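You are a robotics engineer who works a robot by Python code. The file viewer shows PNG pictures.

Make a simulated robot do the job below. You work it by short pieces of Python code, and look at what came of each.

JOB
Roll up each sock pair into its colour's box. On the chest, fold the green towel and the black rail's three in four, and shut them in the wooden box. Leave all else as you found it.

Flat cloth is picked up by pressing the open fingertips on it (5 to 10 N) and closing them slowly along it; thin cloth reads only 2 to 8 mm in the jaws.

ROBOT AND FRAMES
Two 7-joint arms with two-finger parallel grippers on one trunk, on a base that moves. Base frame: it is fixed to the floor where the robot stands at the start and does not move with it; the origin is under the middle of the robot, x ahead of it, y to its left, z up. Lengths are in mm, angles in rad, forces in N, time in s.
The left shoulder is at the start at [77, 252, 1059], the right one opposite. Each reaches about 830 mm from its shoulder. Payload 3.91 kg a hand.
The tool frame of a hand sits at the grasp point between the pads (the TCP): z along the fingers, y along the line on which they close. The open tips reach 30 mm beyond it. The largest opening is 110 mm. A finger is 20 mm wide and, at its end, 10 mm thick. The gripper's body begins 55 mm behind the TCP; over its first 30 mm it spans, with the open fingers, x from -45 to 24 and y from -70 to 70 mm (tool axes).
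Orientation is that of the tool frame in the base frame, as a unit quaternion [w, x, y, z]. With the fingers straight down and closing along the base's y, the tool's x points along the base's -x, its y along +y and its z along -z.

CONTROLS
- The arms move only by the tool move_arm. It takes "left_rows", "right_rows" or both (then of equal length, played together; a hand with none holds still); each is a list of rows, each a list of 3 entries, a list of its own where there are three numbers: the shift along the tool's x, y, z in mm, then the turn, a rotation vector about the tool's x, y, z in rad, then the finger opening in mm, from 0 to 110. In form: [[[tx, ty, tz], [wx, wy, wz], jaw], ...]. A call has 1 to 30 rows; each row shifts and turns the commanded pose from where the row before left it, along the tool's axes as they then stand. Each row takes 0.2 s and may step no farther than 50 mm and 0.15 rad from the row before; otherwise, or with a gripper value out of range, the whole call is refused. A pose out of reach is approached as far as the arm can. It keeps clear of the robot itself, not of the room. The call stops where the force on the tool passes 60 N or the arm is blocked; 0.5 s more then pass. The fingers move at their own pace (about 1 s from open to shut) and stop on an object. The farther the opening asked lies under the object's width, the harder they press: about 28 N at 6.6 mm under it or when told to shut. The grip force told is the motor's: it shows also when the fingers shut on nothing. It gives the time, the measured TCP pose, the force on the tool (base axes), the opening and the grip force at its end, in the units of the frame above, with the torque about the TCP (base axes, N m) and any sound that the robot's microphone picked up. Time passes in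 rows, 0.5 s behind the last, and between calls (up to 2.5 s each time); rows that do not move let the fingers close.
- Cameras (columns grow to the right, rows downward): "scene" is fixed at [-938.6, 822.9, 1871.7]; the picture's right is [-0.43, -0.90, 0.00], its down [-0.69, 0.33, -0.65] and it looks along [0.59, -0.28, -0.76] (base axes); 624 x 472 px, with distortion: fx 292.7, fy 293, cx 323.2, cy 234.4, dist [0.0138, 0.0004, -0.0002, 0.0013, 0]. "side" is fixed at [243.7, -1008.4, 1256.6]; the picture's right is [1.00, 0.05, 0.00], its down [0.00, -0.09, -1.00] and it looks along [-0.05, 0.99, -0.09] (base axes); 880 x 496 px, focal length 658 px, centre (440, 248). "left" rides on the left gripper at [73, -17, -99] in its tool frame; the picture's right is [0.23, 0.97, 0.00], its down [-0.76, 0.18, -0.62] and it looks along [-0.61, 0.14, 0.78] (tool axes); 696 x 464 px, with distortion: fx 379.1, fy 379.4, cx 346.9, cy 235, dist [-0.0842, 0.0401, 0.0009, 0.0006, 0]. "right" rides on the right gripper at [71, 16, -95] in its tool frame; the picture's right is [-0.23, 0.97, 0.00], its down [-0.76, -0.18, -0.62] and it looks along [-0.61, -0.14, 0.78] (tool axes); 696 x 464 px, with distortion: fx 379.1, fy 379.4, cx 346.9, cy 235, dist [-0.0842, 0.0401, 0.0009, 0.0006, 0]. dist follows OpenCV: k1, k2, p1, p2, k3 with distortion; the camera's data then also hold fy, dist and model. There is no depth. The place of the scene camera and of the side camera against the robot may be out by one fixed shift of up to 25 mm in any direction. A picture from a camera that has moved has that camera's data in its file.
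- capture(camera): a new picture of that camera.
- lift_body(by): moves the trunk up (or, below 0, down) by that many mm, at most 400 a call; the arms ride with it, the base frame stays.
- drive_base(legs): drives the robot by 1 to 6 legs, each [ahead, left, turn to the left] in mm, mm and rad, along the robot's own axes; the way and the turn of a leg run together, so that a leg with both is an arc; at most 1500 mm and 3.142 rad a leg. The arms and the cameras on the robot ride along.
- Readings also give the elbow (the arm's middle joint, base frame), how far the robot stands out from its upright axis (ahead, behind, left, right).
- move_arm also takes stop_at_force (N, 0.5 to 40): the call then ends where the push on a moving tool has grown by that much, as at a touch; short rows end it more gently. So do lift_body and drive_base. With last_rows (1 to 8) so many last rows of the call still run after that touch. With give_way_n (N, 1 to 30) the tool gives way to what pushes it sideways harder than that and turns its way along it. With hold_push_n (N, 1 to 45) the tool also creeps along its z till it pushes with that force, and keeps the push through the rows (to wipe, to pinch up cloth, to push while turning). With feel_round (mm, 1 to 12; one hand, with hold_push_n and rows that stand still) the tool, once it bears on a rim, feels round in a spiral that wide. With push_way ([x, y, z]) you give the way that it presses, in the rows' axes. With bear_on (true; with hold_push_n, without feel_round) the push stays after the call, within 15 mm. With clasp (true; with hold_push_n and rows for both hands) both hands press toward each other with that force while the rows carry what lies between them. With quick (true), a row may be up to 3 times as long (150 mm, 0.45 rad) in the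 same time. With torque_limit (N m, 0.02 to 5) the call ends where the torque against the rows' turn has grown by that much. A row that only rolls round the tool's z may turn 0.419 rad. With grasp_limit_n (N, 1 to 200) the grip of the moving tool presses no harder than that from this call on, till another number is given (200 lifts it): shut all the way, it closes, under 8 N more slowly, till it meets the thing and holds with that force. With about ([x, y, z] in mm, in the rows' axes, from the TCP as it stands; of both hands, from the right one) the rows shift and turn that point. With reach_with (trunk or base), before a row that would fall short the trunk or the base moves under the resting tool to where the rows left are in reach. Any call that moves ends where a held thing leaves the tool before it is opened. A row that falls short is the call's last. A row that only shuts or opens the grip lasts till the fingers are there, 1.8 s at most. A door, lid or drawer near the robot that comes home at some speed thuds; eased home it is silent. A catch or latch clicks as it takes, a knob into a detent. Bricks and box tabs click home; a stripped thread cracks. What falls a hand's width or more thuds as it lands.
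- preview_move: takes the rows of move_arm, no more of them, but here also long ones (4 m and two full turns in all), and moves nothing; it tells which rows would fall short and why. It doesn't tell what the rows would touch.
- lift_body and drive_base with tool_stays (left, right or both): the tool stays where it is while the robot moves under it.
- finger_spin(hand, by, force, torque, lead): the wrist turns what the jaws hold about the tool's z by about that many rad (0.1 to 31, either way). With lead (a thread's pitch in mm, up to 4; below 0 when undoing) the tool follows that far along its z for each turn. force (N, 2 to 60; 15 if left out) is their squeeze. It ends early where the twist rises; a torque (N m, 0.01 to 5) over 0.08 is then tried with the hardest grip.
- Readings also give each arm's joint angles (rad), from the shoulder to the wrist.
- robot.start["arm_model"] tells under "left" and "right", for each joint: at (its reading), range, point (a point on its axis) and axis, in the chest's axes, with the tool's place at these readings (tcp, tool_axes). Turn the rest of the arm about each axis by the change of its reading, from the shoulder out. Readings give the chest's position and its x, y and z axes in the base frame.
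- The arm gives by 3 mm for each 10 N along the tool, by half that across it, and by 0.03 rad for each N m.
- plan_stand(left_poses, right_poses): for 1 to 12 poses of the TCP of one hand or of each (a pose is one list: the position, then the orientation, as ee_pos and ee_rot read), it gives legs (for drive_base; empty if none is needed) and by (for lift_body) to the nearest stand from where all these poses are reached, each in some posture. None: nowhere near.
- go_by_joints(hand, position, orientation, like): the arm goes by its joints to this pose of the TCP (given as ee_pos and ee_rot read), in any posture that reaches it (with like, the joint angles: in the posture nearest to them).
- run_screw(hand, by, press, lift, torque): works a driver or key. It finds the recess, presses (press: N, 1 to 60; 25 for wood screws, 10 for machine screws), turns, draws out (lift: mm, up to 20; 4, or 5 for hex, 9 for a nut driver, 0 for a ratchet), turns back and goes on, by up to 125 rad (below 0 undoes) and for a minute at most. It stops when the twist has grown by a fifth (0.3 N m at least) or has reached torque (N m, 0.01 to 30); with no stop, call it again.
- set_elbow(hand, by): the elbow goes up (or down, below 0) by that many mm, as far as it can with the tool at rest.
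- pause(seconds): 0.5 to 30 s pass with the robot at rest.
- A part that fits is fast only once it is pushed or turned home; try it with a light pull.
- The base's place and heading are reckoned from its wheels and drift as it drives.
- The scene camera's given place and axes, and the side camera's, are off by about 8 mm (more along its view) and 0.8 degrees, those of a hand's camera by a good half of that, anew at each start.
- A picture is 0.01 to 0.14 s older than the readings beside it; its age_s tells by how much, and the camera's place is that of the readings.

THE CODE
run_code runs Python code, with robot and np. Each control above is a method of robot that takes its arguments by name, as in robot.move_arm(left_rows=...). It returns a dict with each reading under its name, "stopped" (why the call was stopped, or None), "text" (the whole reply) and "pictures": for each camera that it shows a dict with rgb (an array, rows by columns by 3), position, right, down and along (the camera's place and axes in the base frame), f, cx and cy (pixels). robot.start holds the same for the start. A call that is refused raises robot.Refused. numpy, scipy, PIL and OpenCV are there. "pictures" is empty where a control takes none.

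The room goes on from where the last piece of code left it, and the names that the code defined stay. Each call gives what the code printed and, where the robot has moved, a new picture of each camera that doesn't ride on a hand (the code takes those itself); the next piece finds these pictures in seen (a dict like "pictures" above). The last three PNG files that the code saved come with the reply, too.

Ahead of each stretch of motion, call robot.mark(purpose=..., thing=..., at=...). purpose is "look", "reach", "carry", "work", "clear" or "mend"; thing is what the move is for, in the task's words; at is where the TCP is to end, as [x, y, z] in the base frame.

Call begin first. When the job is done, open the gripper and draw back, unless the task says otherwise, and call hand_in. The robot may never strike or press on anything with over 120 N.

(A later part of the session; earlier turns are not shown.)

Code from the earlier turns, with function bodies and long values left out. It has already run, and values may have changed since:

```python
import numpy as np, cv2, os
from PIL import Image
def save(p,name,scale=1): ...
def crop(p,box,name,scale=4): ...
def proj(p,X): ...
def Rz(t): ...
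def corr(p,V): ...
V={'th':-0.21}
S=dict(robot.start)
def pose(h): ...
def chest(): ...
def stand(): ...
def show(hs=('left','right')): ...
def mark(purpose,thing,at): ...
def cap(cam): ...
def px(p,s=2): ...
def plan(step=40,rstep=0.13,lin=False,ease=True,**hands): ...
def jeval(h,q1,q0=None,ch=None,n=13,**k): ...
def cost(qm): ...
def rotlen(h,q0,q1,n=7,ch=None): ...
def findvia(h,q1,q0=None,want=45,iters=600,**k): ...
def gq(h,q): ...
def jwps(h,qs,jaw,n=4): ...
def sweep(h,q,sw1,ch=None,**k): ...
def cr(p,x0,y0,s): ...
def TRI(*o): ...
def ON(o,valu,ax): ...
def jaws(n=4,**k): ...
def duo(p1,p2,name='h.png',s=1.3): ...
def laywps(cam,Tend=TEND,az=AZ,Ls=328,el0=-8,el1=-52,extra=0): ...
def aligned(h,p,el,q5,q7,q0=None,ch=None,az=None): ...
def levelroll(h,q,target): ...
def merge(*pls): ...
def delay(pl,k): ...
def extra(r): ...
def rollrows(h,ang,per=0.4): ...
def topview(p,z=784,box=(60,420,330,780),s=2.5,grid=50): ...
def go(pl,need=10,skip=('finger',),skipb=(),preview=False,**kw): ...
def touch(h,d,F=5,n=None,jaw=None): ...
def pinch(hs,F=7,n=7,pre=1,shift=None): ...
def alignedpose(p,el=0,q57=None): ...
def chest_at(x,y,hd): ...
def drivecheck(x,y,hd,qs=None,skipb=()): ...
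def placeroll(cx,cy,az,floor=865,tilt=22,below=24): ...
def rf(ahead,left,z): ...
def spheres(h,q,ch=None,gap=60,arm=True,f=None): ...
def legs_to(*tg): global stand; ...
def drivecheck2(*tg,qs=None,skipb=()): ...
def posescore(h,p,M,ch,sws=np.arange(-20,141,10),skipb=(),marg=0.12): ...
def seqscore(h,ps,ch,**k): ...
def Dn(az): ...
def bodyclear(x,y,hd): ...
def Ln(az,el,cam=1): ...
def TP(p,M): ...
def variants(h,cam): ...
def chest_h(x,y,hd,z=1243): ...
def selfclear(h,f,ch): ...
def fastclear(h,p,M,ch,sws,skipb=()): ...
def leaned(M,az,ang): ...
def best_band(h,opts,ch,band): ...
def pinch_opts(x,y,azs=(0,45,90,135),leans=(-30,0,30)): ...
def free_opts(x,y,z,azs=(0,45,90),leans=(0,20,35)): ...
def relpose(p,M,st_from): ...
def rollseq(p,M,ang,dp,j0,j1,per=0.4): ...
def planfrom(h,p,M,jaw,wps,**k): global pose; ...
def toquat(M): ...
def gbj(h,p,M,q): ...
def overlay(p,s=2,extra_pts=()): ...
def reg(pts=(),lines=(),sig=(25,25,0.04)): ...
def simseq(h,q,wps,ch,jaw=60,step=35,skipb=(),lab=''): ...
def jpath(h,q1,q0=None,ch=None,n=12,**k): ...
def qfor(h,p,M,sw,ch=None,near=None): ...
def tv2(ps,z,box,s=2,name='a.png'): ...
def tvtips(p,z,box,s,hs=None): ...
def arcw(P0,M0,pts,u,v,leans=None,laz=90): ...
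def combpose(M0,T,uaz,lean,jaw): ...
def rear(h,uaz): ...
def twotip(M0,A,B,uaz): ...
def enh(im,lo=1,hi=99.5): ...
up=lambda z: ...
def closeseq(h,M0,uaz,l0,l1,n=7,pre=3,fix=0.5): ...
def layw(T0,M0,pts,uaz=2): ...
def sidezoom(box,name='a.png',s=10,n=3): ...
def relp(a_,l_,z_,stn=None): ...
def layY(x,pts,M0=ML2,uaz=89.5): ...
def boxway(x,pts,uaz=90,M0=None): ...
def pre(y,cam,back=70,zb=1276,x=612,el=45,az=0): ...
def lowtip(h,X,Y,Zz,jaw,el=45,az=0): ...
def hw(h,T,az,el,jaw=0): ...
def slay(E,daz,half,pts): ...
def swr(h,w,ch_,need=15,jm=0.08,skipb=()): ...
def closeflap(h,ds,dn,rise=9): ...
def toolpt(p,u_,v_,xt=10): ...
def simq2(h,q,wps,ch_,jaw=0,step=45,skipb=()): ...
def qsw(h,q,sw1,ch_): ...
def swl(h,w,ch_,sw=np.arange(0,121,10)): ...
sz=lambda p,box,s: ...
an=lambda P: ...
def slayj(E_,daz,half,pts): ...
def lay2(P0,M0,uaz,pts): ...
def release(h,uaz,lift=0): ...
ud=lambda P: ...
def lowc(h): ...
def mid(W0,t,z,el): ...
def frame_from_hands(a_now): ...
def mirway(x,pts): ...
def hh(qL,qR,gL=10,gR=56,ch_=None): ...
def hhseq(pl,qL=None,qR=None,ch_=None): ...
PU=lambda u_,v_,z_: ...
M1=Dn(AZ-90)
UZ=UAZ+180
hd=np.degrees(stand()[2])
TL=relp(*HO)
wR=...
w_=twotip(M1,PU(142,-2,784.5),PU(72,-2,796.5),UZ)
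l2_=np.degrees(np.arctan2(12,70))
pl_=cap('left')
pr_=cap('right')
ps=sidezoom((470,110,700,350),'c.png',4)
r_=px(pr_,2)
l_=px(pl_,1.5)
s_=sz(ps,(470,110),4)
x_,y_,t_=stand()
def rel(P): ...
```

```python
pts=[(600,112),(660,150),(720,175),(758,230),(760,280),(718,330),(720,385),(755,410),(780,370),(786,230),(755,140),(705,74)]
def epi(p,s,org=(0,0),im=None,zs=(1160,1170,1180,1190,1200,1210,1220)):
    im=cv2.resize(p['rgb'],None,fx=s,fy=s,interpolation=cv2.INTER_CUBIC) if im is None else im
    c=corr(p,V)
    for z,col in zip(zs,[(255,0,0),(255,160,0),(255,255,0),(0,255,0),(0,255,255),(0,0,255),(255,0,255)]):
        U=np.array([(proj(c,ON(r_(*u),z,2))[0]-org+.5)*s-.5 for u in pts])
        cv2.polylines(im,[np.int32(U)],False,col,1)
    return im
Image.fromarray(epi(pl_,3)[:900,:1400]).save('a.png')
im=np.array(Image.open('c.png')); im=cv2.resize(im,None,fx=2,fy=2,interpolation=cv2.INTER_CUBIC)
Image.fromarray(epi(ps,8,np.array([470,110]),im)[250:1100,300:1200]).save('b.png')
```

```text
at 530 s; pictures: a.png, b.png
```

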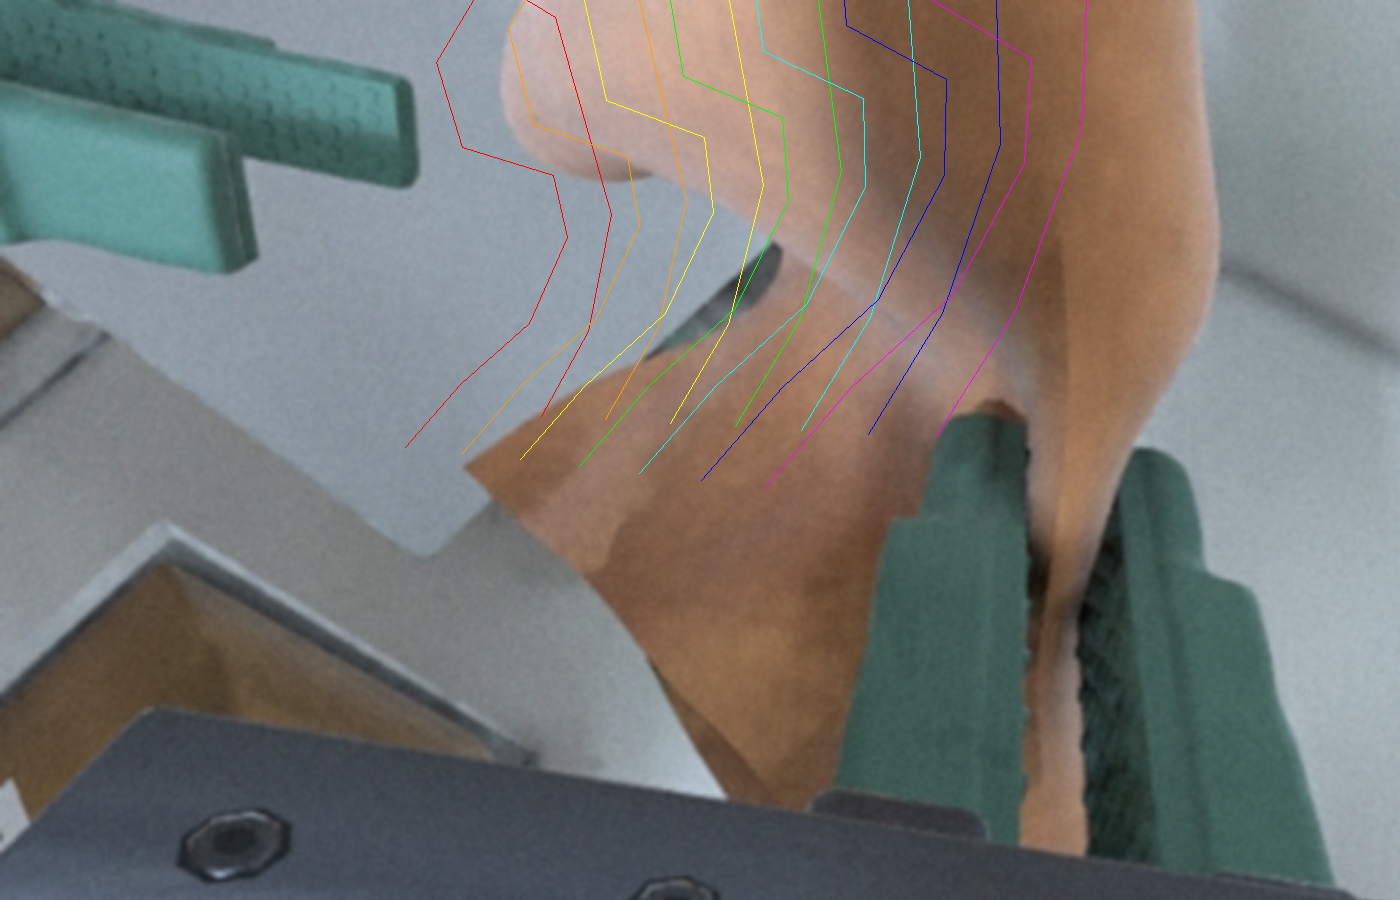

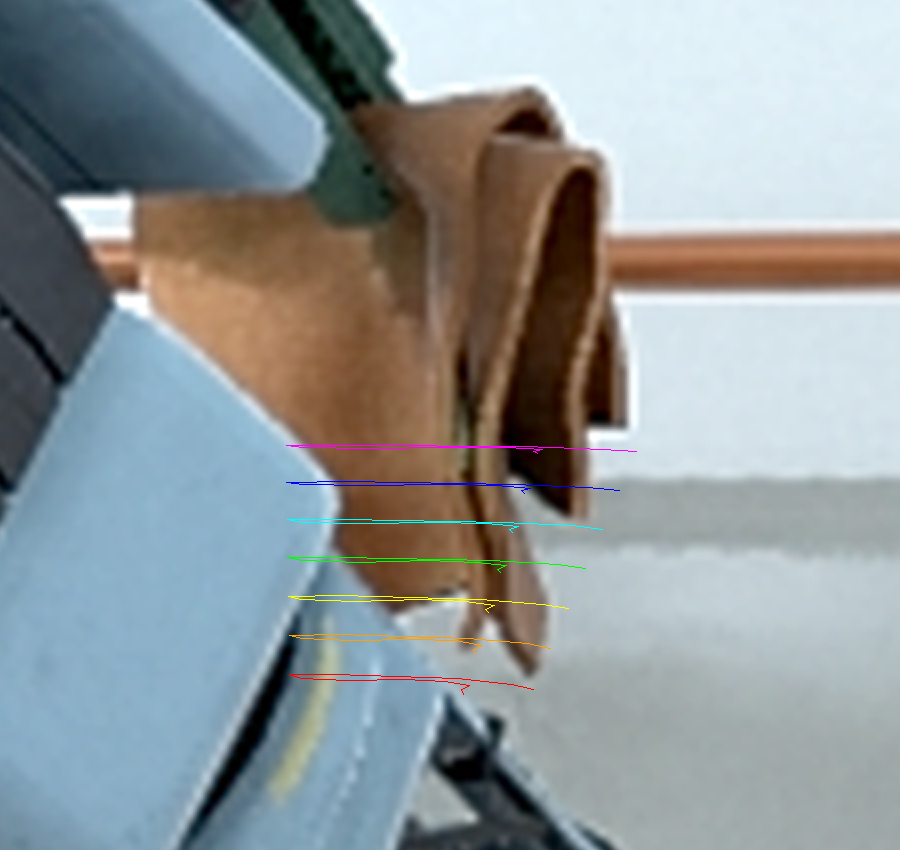

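```python
def lt(a,l,z,jaw,el): 
    P=relp(a,l,z); return lowtip('right',P[0],P[1],z,jaw,el=el,az=hd)
qR=np.array(S['right_joint angles']); ch0=chest()
for el in (45,50):
    W=[lt(532,73,1163,44,el),lt(545,73,1188,44,el),lt(543,73,1203,44,el)]
    q1=simseq('right',qR,W,ch0,jaw=50,lab=str(el))
    print(swl('right',W[-1],ch0))
```

```text
45 right 5 clear ((32, 'upper', 'wbF'), 0) self 33 short [] jm 0.33 minq4 1.45 sw [72, 73, 74] [1.3, 0.0, -1.6, 1.5, -1.2, -1.6, 0.1]
 99s 99s 79s 51s 29  21  30  52  80  99  99  99   . 
    50 right 4 clear ((34, 'upper', 'wbF'), 0) self 33 short [] jm 0.33 minq4 1.37 sw [73, 76, 76] [1.3, -0.0, -1.6, 1.4, -1.3, -1.6, 0.2]
 99s 99s 80s 52s 32  24  31  50  76  99  99  99   . 
at 530 s; pictures: none, as the robot has not moved
```

```python
W=[lt(528,74,1158,44,48),lt(546,73,1186,44,50)]
mark('mend','orange towel',W[-1][0])
r=go(plan(step=25,right=W))
pr_=cap('right'); pl_=cap('left'); save(pr_,'a.png',2); save(pl_,'b.png',1.5); ps=sidezoom((470,110,700,350),'c.png',4); print(rel(lowc('right')))
```

```text
right 5 rows, clear ((32, 'upper', 'wbF'), 0) short [] sw 76
   >> ["right joints allow a turn about the tool's z of: [2.793, -3.491]", 'stops so far: 2']
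[ 547.2   72.2 1185.4]
at 532 s; pictures: scene, side, a.png, b.png, c.png
```

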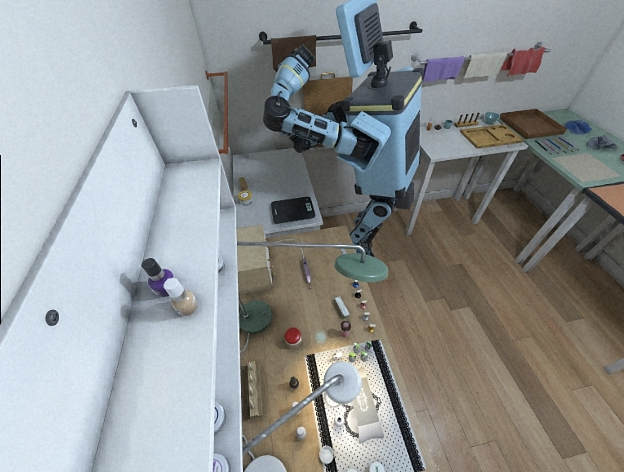

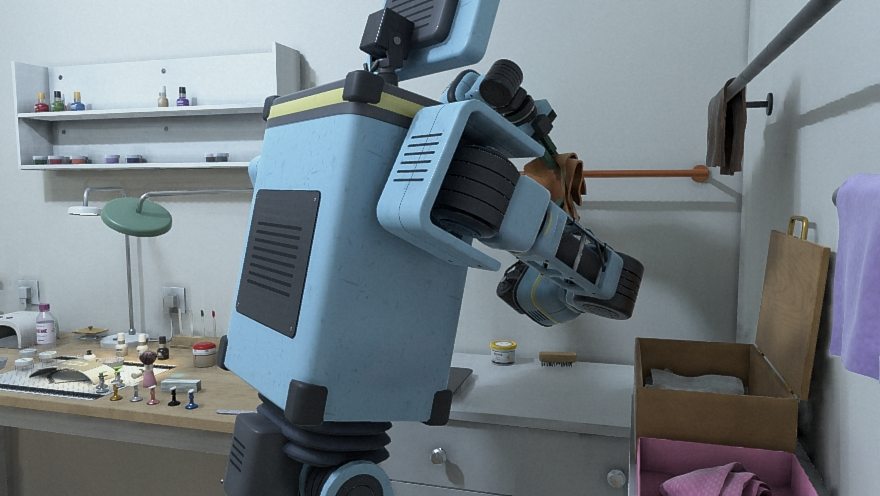

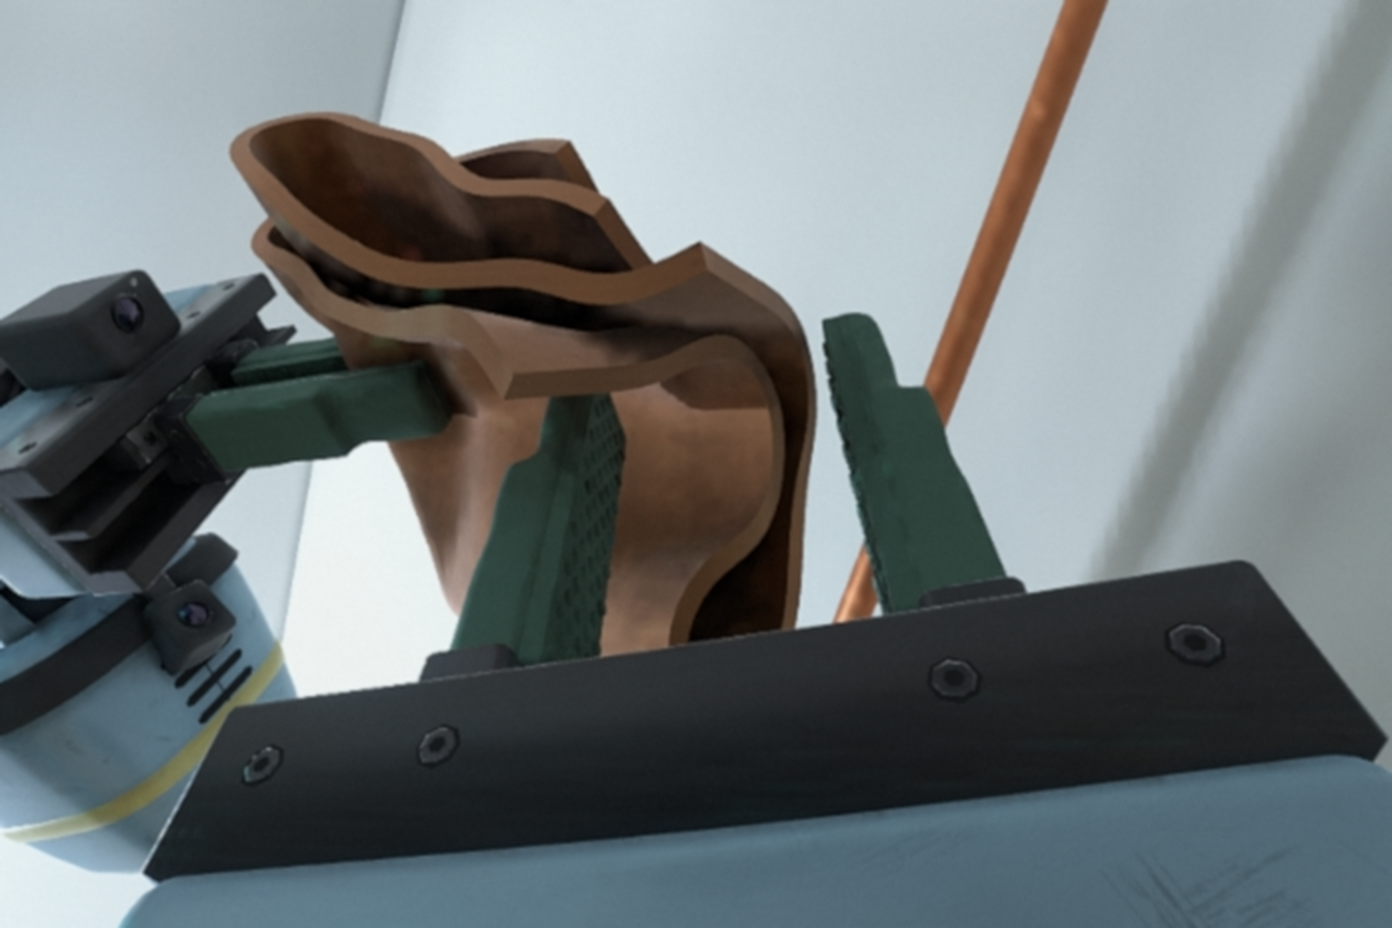

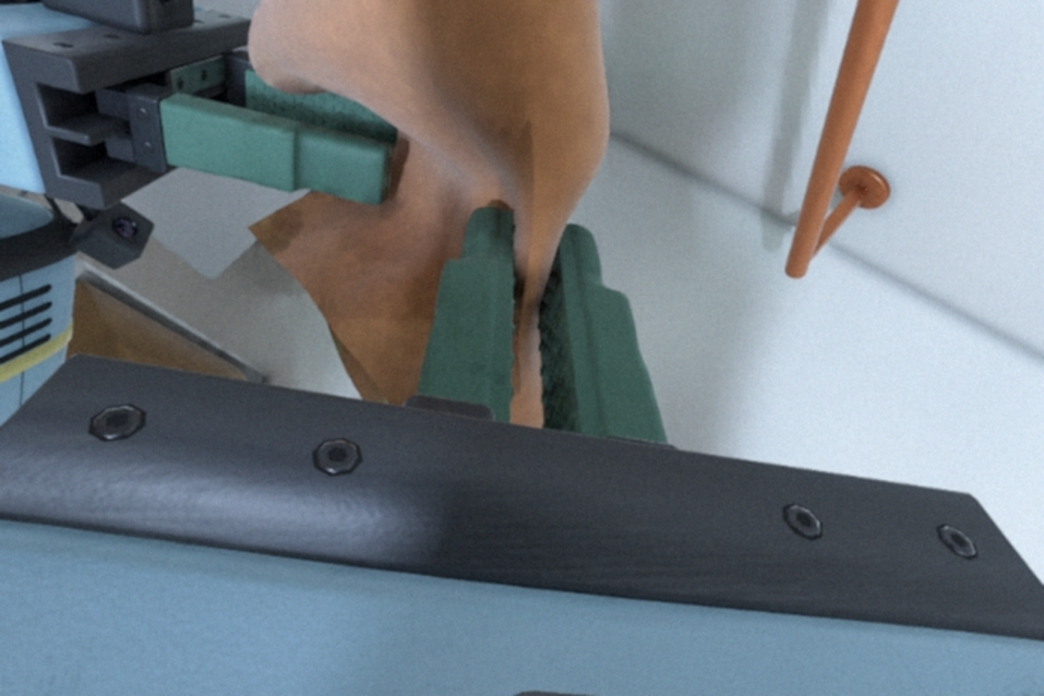

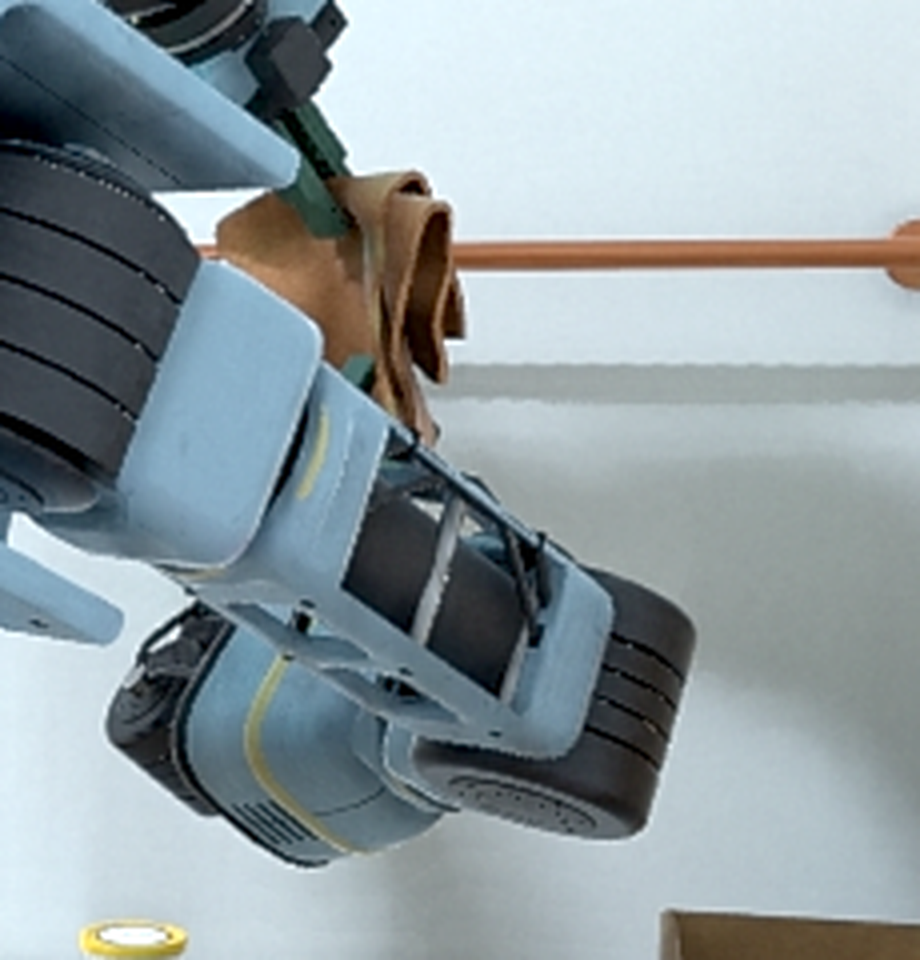

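```python
r0_=r_; r_=px(pr_,2)
# stereo between the two right-hand pictures: for each point of the back layer's edge find the best match on the older curve
from scipy.interpolate import splprep,splev
def curve(P,n=200):
    t,_=splprep(np.array(P,float).T,s=0,k=min(3,len(P)-1)); return np.array(splev(np.linspace(0,1,n),t)).T
old_b=curve([(705,74),(755,140),(782,200),(786,250),(782,330),(778,380)])
for u in [(705,250),(760,285),(800,320),(812,380),(808,450),(802,520),(797,600)]:
    best=min((TRI(r_(*u),r0_(*o))[1].max(),i) for i,o in enumerate(old_b)); P=TRI(r_(*u),r0_(*old_b[best[1]]))[0]
    print(u,np.round(best[0],1),np.round(rel(P)),[np.round(toolpt(pr_,(u[0]+.5)/2-.5,(u[1]+.5)/2-.5,xt)[1:]).tolist() for xt in (10,0,-10)])
print('tip near corner',toolpt(pr_,825/2,320/2,10))
for u in [(600,202),(568,143),(650,265)]: print(u,[np.round(rel(ON(r_(*u),z,2))).tolist() for z in (1204,1215,1227)])
```

```text
(705, 250) 0.0 [ 530.   41. 1193.] [[-1.0, 77.0], [-3.0, 102.0], [-6.0, 126.0]]
(760, 285) 0.1 [ 547.   58. 1201.] [[12.0, 51.0], [11.0, 72.0], [10.0, 93.0]]
(800, 320) 0.1 [ 568.   80. 1214.] [[19.0, 32.0], [19.0, 51.0], [19.0, 69.0]]
(812, 380) 0.0 [ 560.   91. 1205.] [[19.0, 10.0], [19.0, 26.0], [19.0, 41.0]]
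(808, 450) 0.0 [ 542.   93. 1190.] [[16.0, -9.0], [16.0, 4.0], [16.0, 17.0]]
(802, 520) 0.0 [ 537.  110. 1190.] [[14.0, -24.0], [13.0, -13.0], [13.0, -3.0]]
(797, 600) 0.6 [ 531.  134. 1192.] [[12.0, -38.0], [11.0, -30.0], [10.0, -21.0]]
tip near corner [10.  23.4 30.2]
(600, 202) [[519.0, 29.0, 1204.0], [525.0, 33.0, 1215.0], [531.0, 37.0, 1227.0]]
(568, 143) [[517.0, 18.0, 1204.0], [523.0, 21.0, 1215.0], [529.0, 23.0, 1227.0]]
(650, 265) [[525.0, 44.0, 1204.0], [532.0, 49.0, 1215.0], [539.0, 54.0, 1227.0]]
at 532 s; pictures: none, as the robot has not moved
```

```python
W=[lt(551,74,1194,44,50),lt(548,75,1203,44,50),lt(542,75,1208,44,50)]
r=go(plan(step=10,right=W))
pr_=cap('right'); pl_=cap('left'); save(pr_,'a.png',2); save(pl_,'b.png',1.5); ps=sidezoom((470,110,700,350),'c.png',4); print(rel(lowc('right')))
```

```text
right 4 rows, clear ((61, 'upper', 'wbF'), 0) short [] sw 75
   >> ["right joints allow a turn about the tool's z of: [2.793, -3.316]", 'stops so far: 2']
[ 541.7   75.  1207.6]
at 533 s; pictures: scene, side, a.png, b.png, c.png
```

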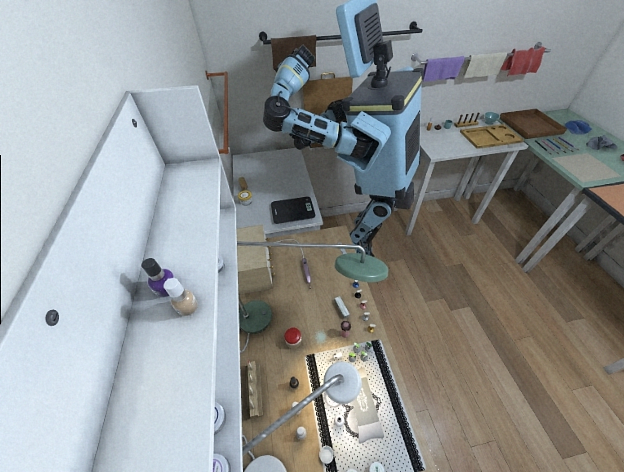

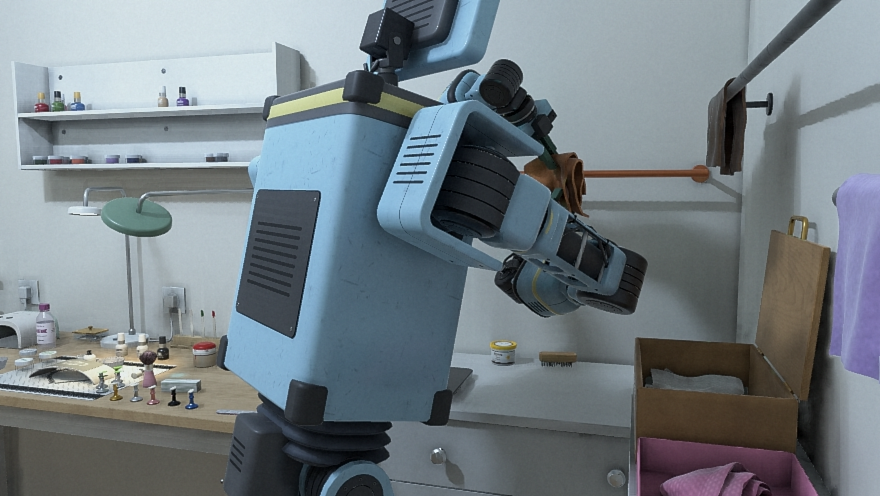

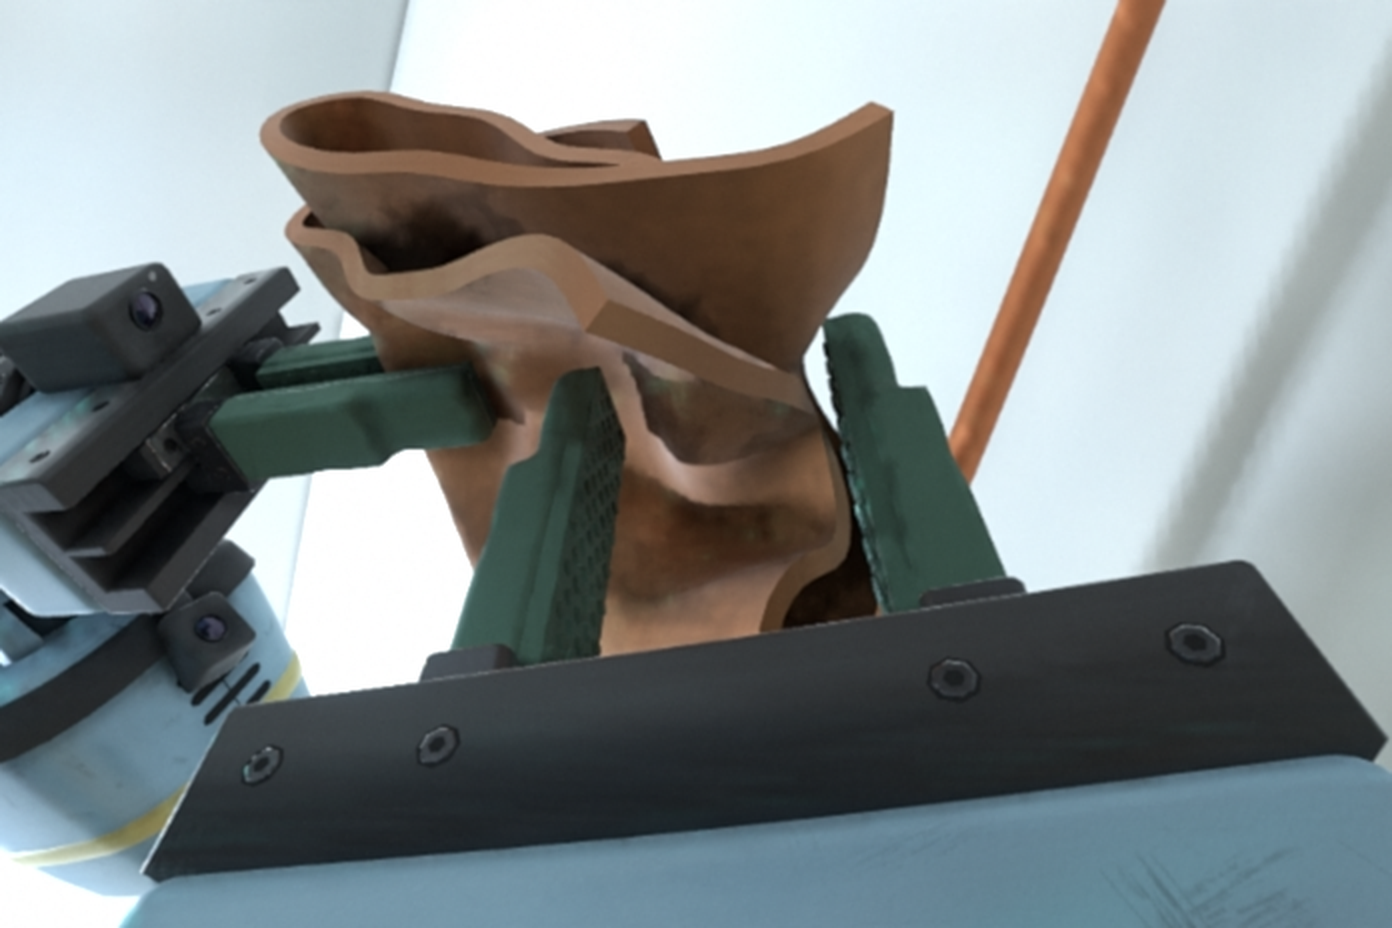

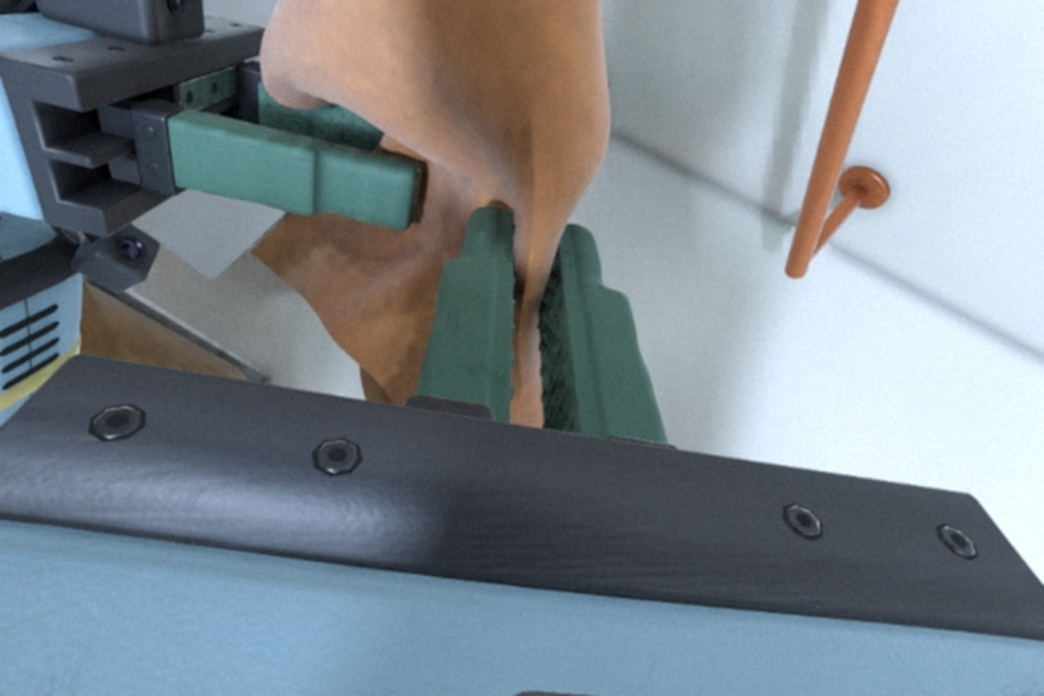

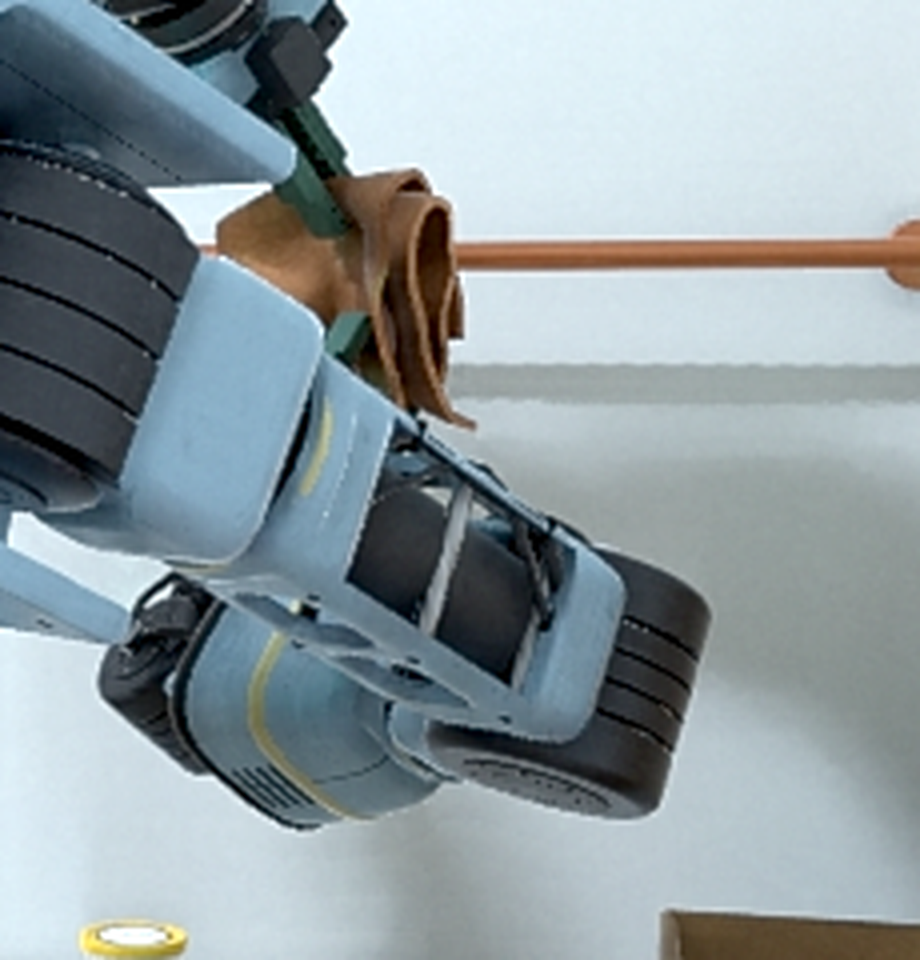

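```python
ims=[cap('right') for i in range(4)]; im=np.mean([p['rgb'] for p in ims],0)
g=(np.clip(im/255*1.5,0,1)**0.6*255).astype('u1')
s=6; x0,y0,x1,y1=270,120,480,330
a=cv2.resize(g[y0:y1,x0:x1],None,fx=s,fy=s,interpolation=cv2.INTER_CUBIC); b=a.copy()
P,M=pose('right'); c=corr(pr_,V)
for zt in (30,20,10,0,-10):
    U=np.array([(proj(c,P+M@[xt,22,zt])[0]-[x0,y0]+.5)*s-.5 for xt in (10,-10)]); cv2.polylines(b,[np.int32(U)],False,(255,255,0),1); cv2.putText(b,str(30-zt),tuple(np.int32(U[0]+[8,0])),cv2.FONT_HERSHEY_SIMPLEX,0.6,(255,255,0),1)
Image.fromarray(b).save('a.png'); crop(pl_,(130,20,350,200),'b.png',5)
```

```text
at 533 s; pictures: a.png, b.png
```

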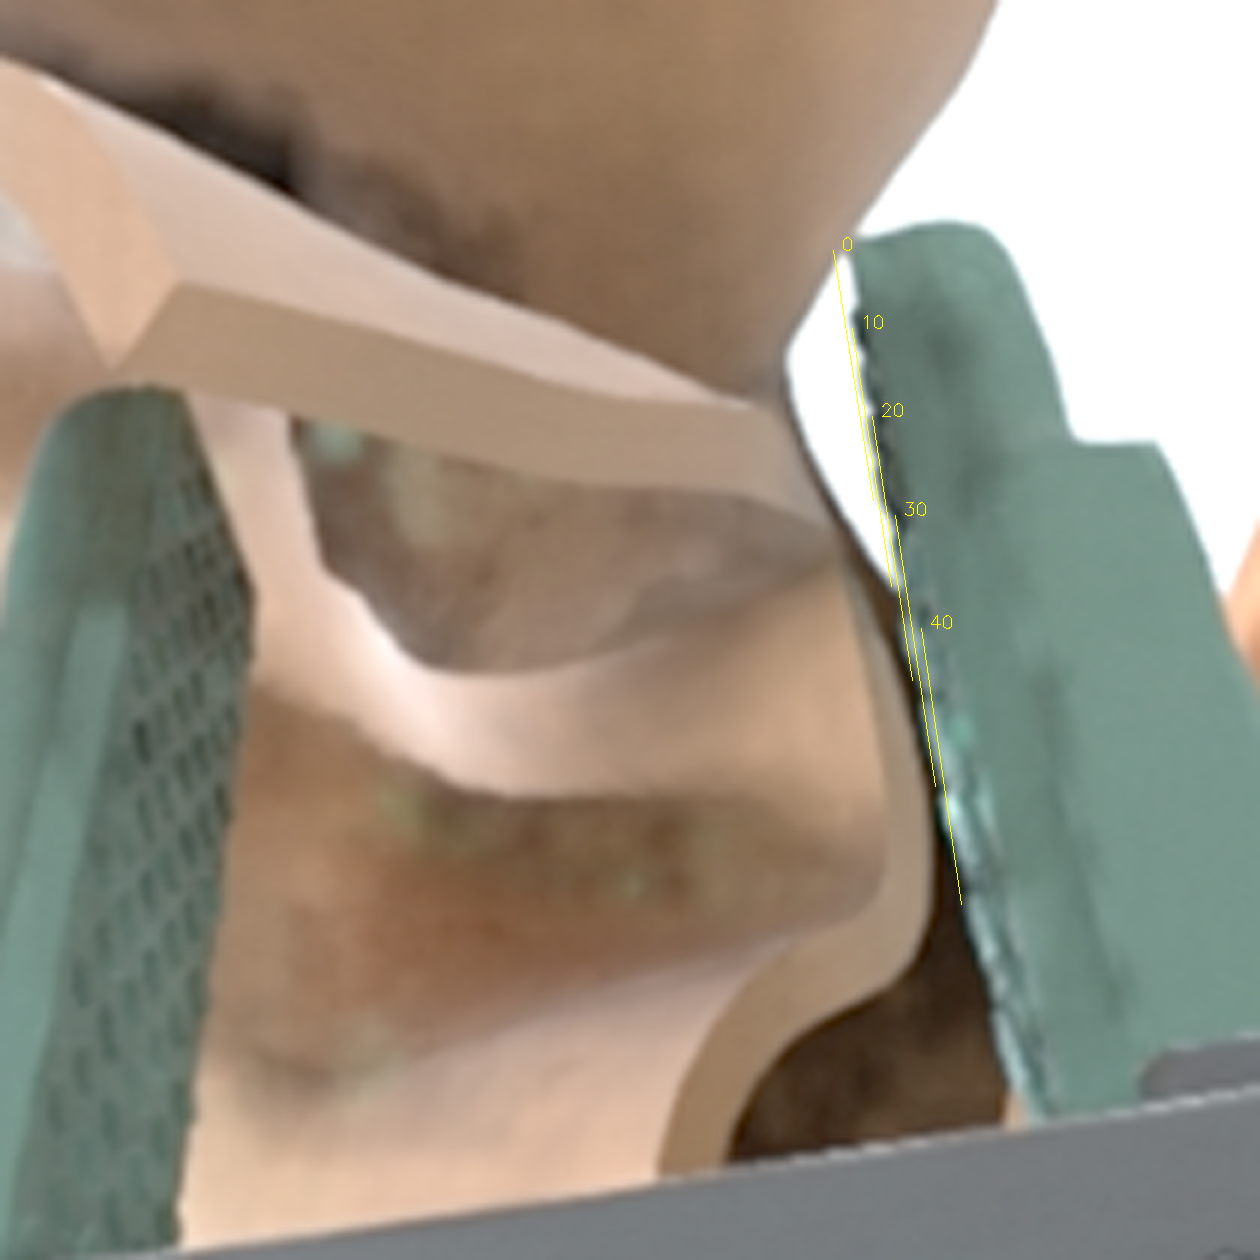

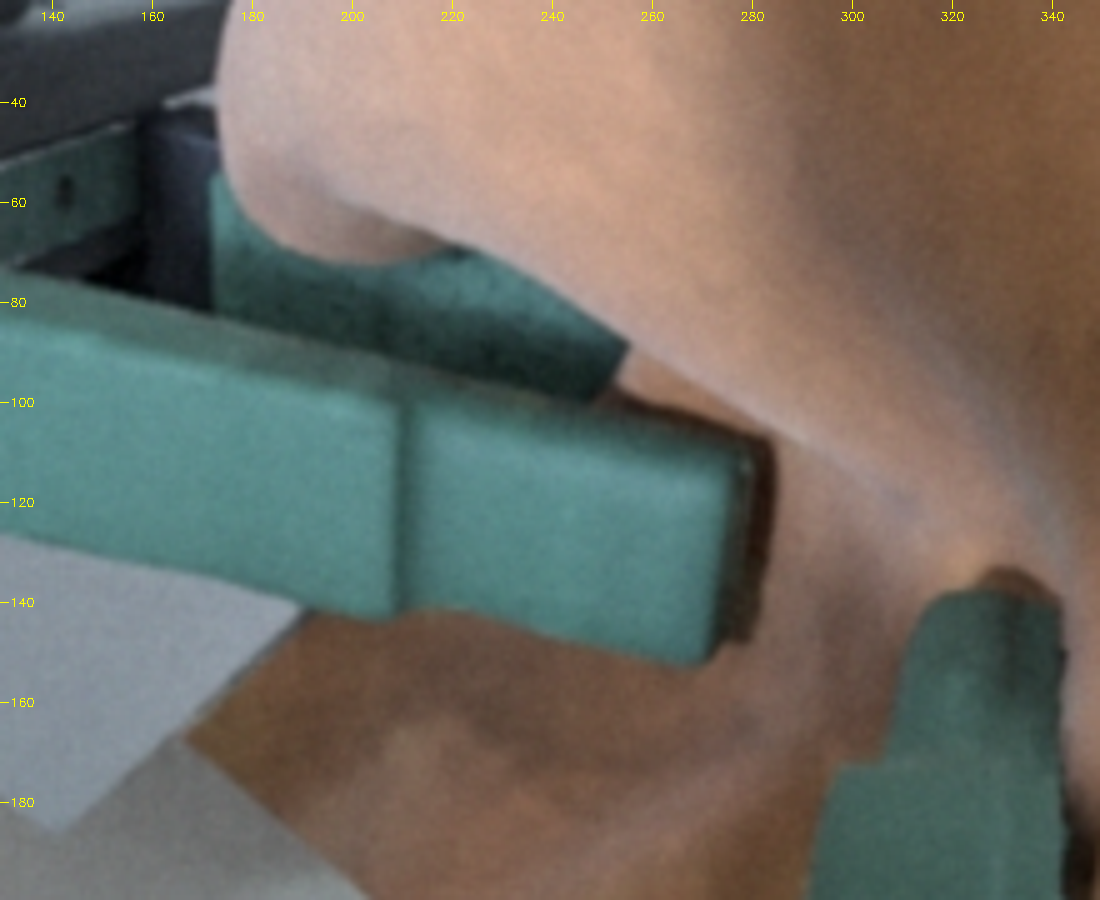

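```python
s=5; x0,y0,x1,y1=130,20,350,200
b=cv2.resize(pl_['rgb'][y0:y1,x0:x1],None,fx=s,fy=s,interpolation=cv2.INTER_CUBIC); c=corr(pl_,V)
for zt in (30,20,10,0,-10):
    U=np.array([(proj(c,P+M@[xt,22,zt])[0]-[x0,y0]+.5)*s-.5 for xt in (10,-10)]); cv2.polylines(b,[np.int32(U)],False,(255,255,0),1); cv2.putText(b,str(30-zt),tuple(np.int32(U[1]+[0,-5])),cv2.FONT_HERSHEY_SIMPLEX,0.6,(255,255,0),1)
U=np.array([(proj(c,P+M@v)[0]-[x0,y0]+.5)*s-.5 for v in ([10,-32,30],[-10,-32,30],[-10,-22,30],[10,-22,30])]); cv2.polylines(b,[np.int32(U)],True,(255,0,0),1)
Image.fromarray(b).save('b.png')
```

```text
at 533 s; pictures: b.png
```

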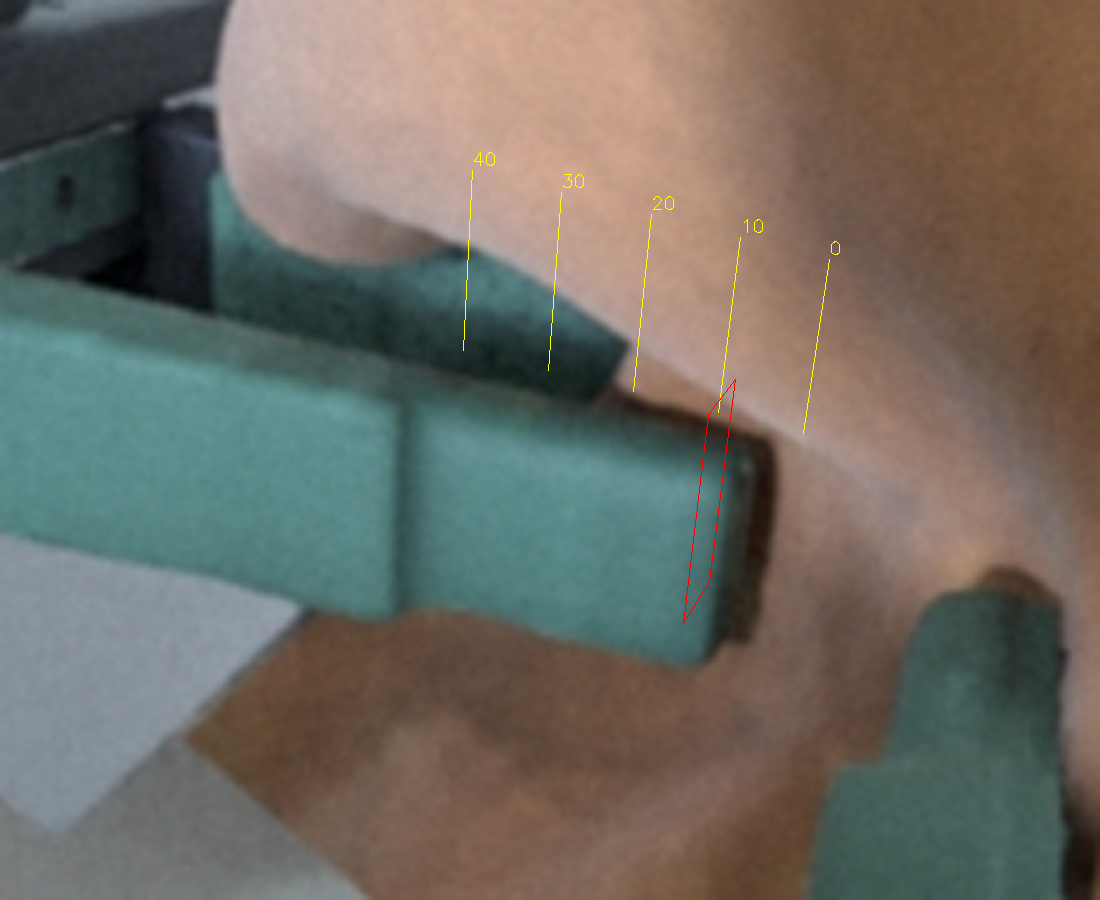

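```python
r=go({'right':closeflap('right',-1,0,rise=12)})
print(S['right_finger_gap'],S['left_finger_gap'],rel(lowc('right')),S['right_force'] if 'right_force' in S else [k for k in S if 'right' in k])
pr_=cap('right'); pl_=cap('left'); save(pr_,'a.png',2); save(pl_,'b.png',1.5); ps=sidezoom((470,110,700,350),'c.png',4)
```

```text
right 8 rows, clear ((63, 'upper', 'wbF'), 2) short [] sw 75
   >> ["right joints allow a turn about the tool's z of: [2.793, -3.491]", 'stops so far: 2']
   off right [-1.6 -0.4  4.2] 0.014
9.8 9.0 [ 532.9   75.9 1216.9] ['right_ee_pos', 'right_ee_rot', 'right_wrist_force', 'right_ft_torque', 'right_finger_gap', 'right_grip_force', 'right_joint angles', 'right_elbow', "right joints allow a turn about the tool's z of", 'right_mean force', 'stopped in row 7 (right hand)', 'stopped in row 1 (right hand)']
at 536 s; pictures: scene, side, a.png, b.png, c.png
```

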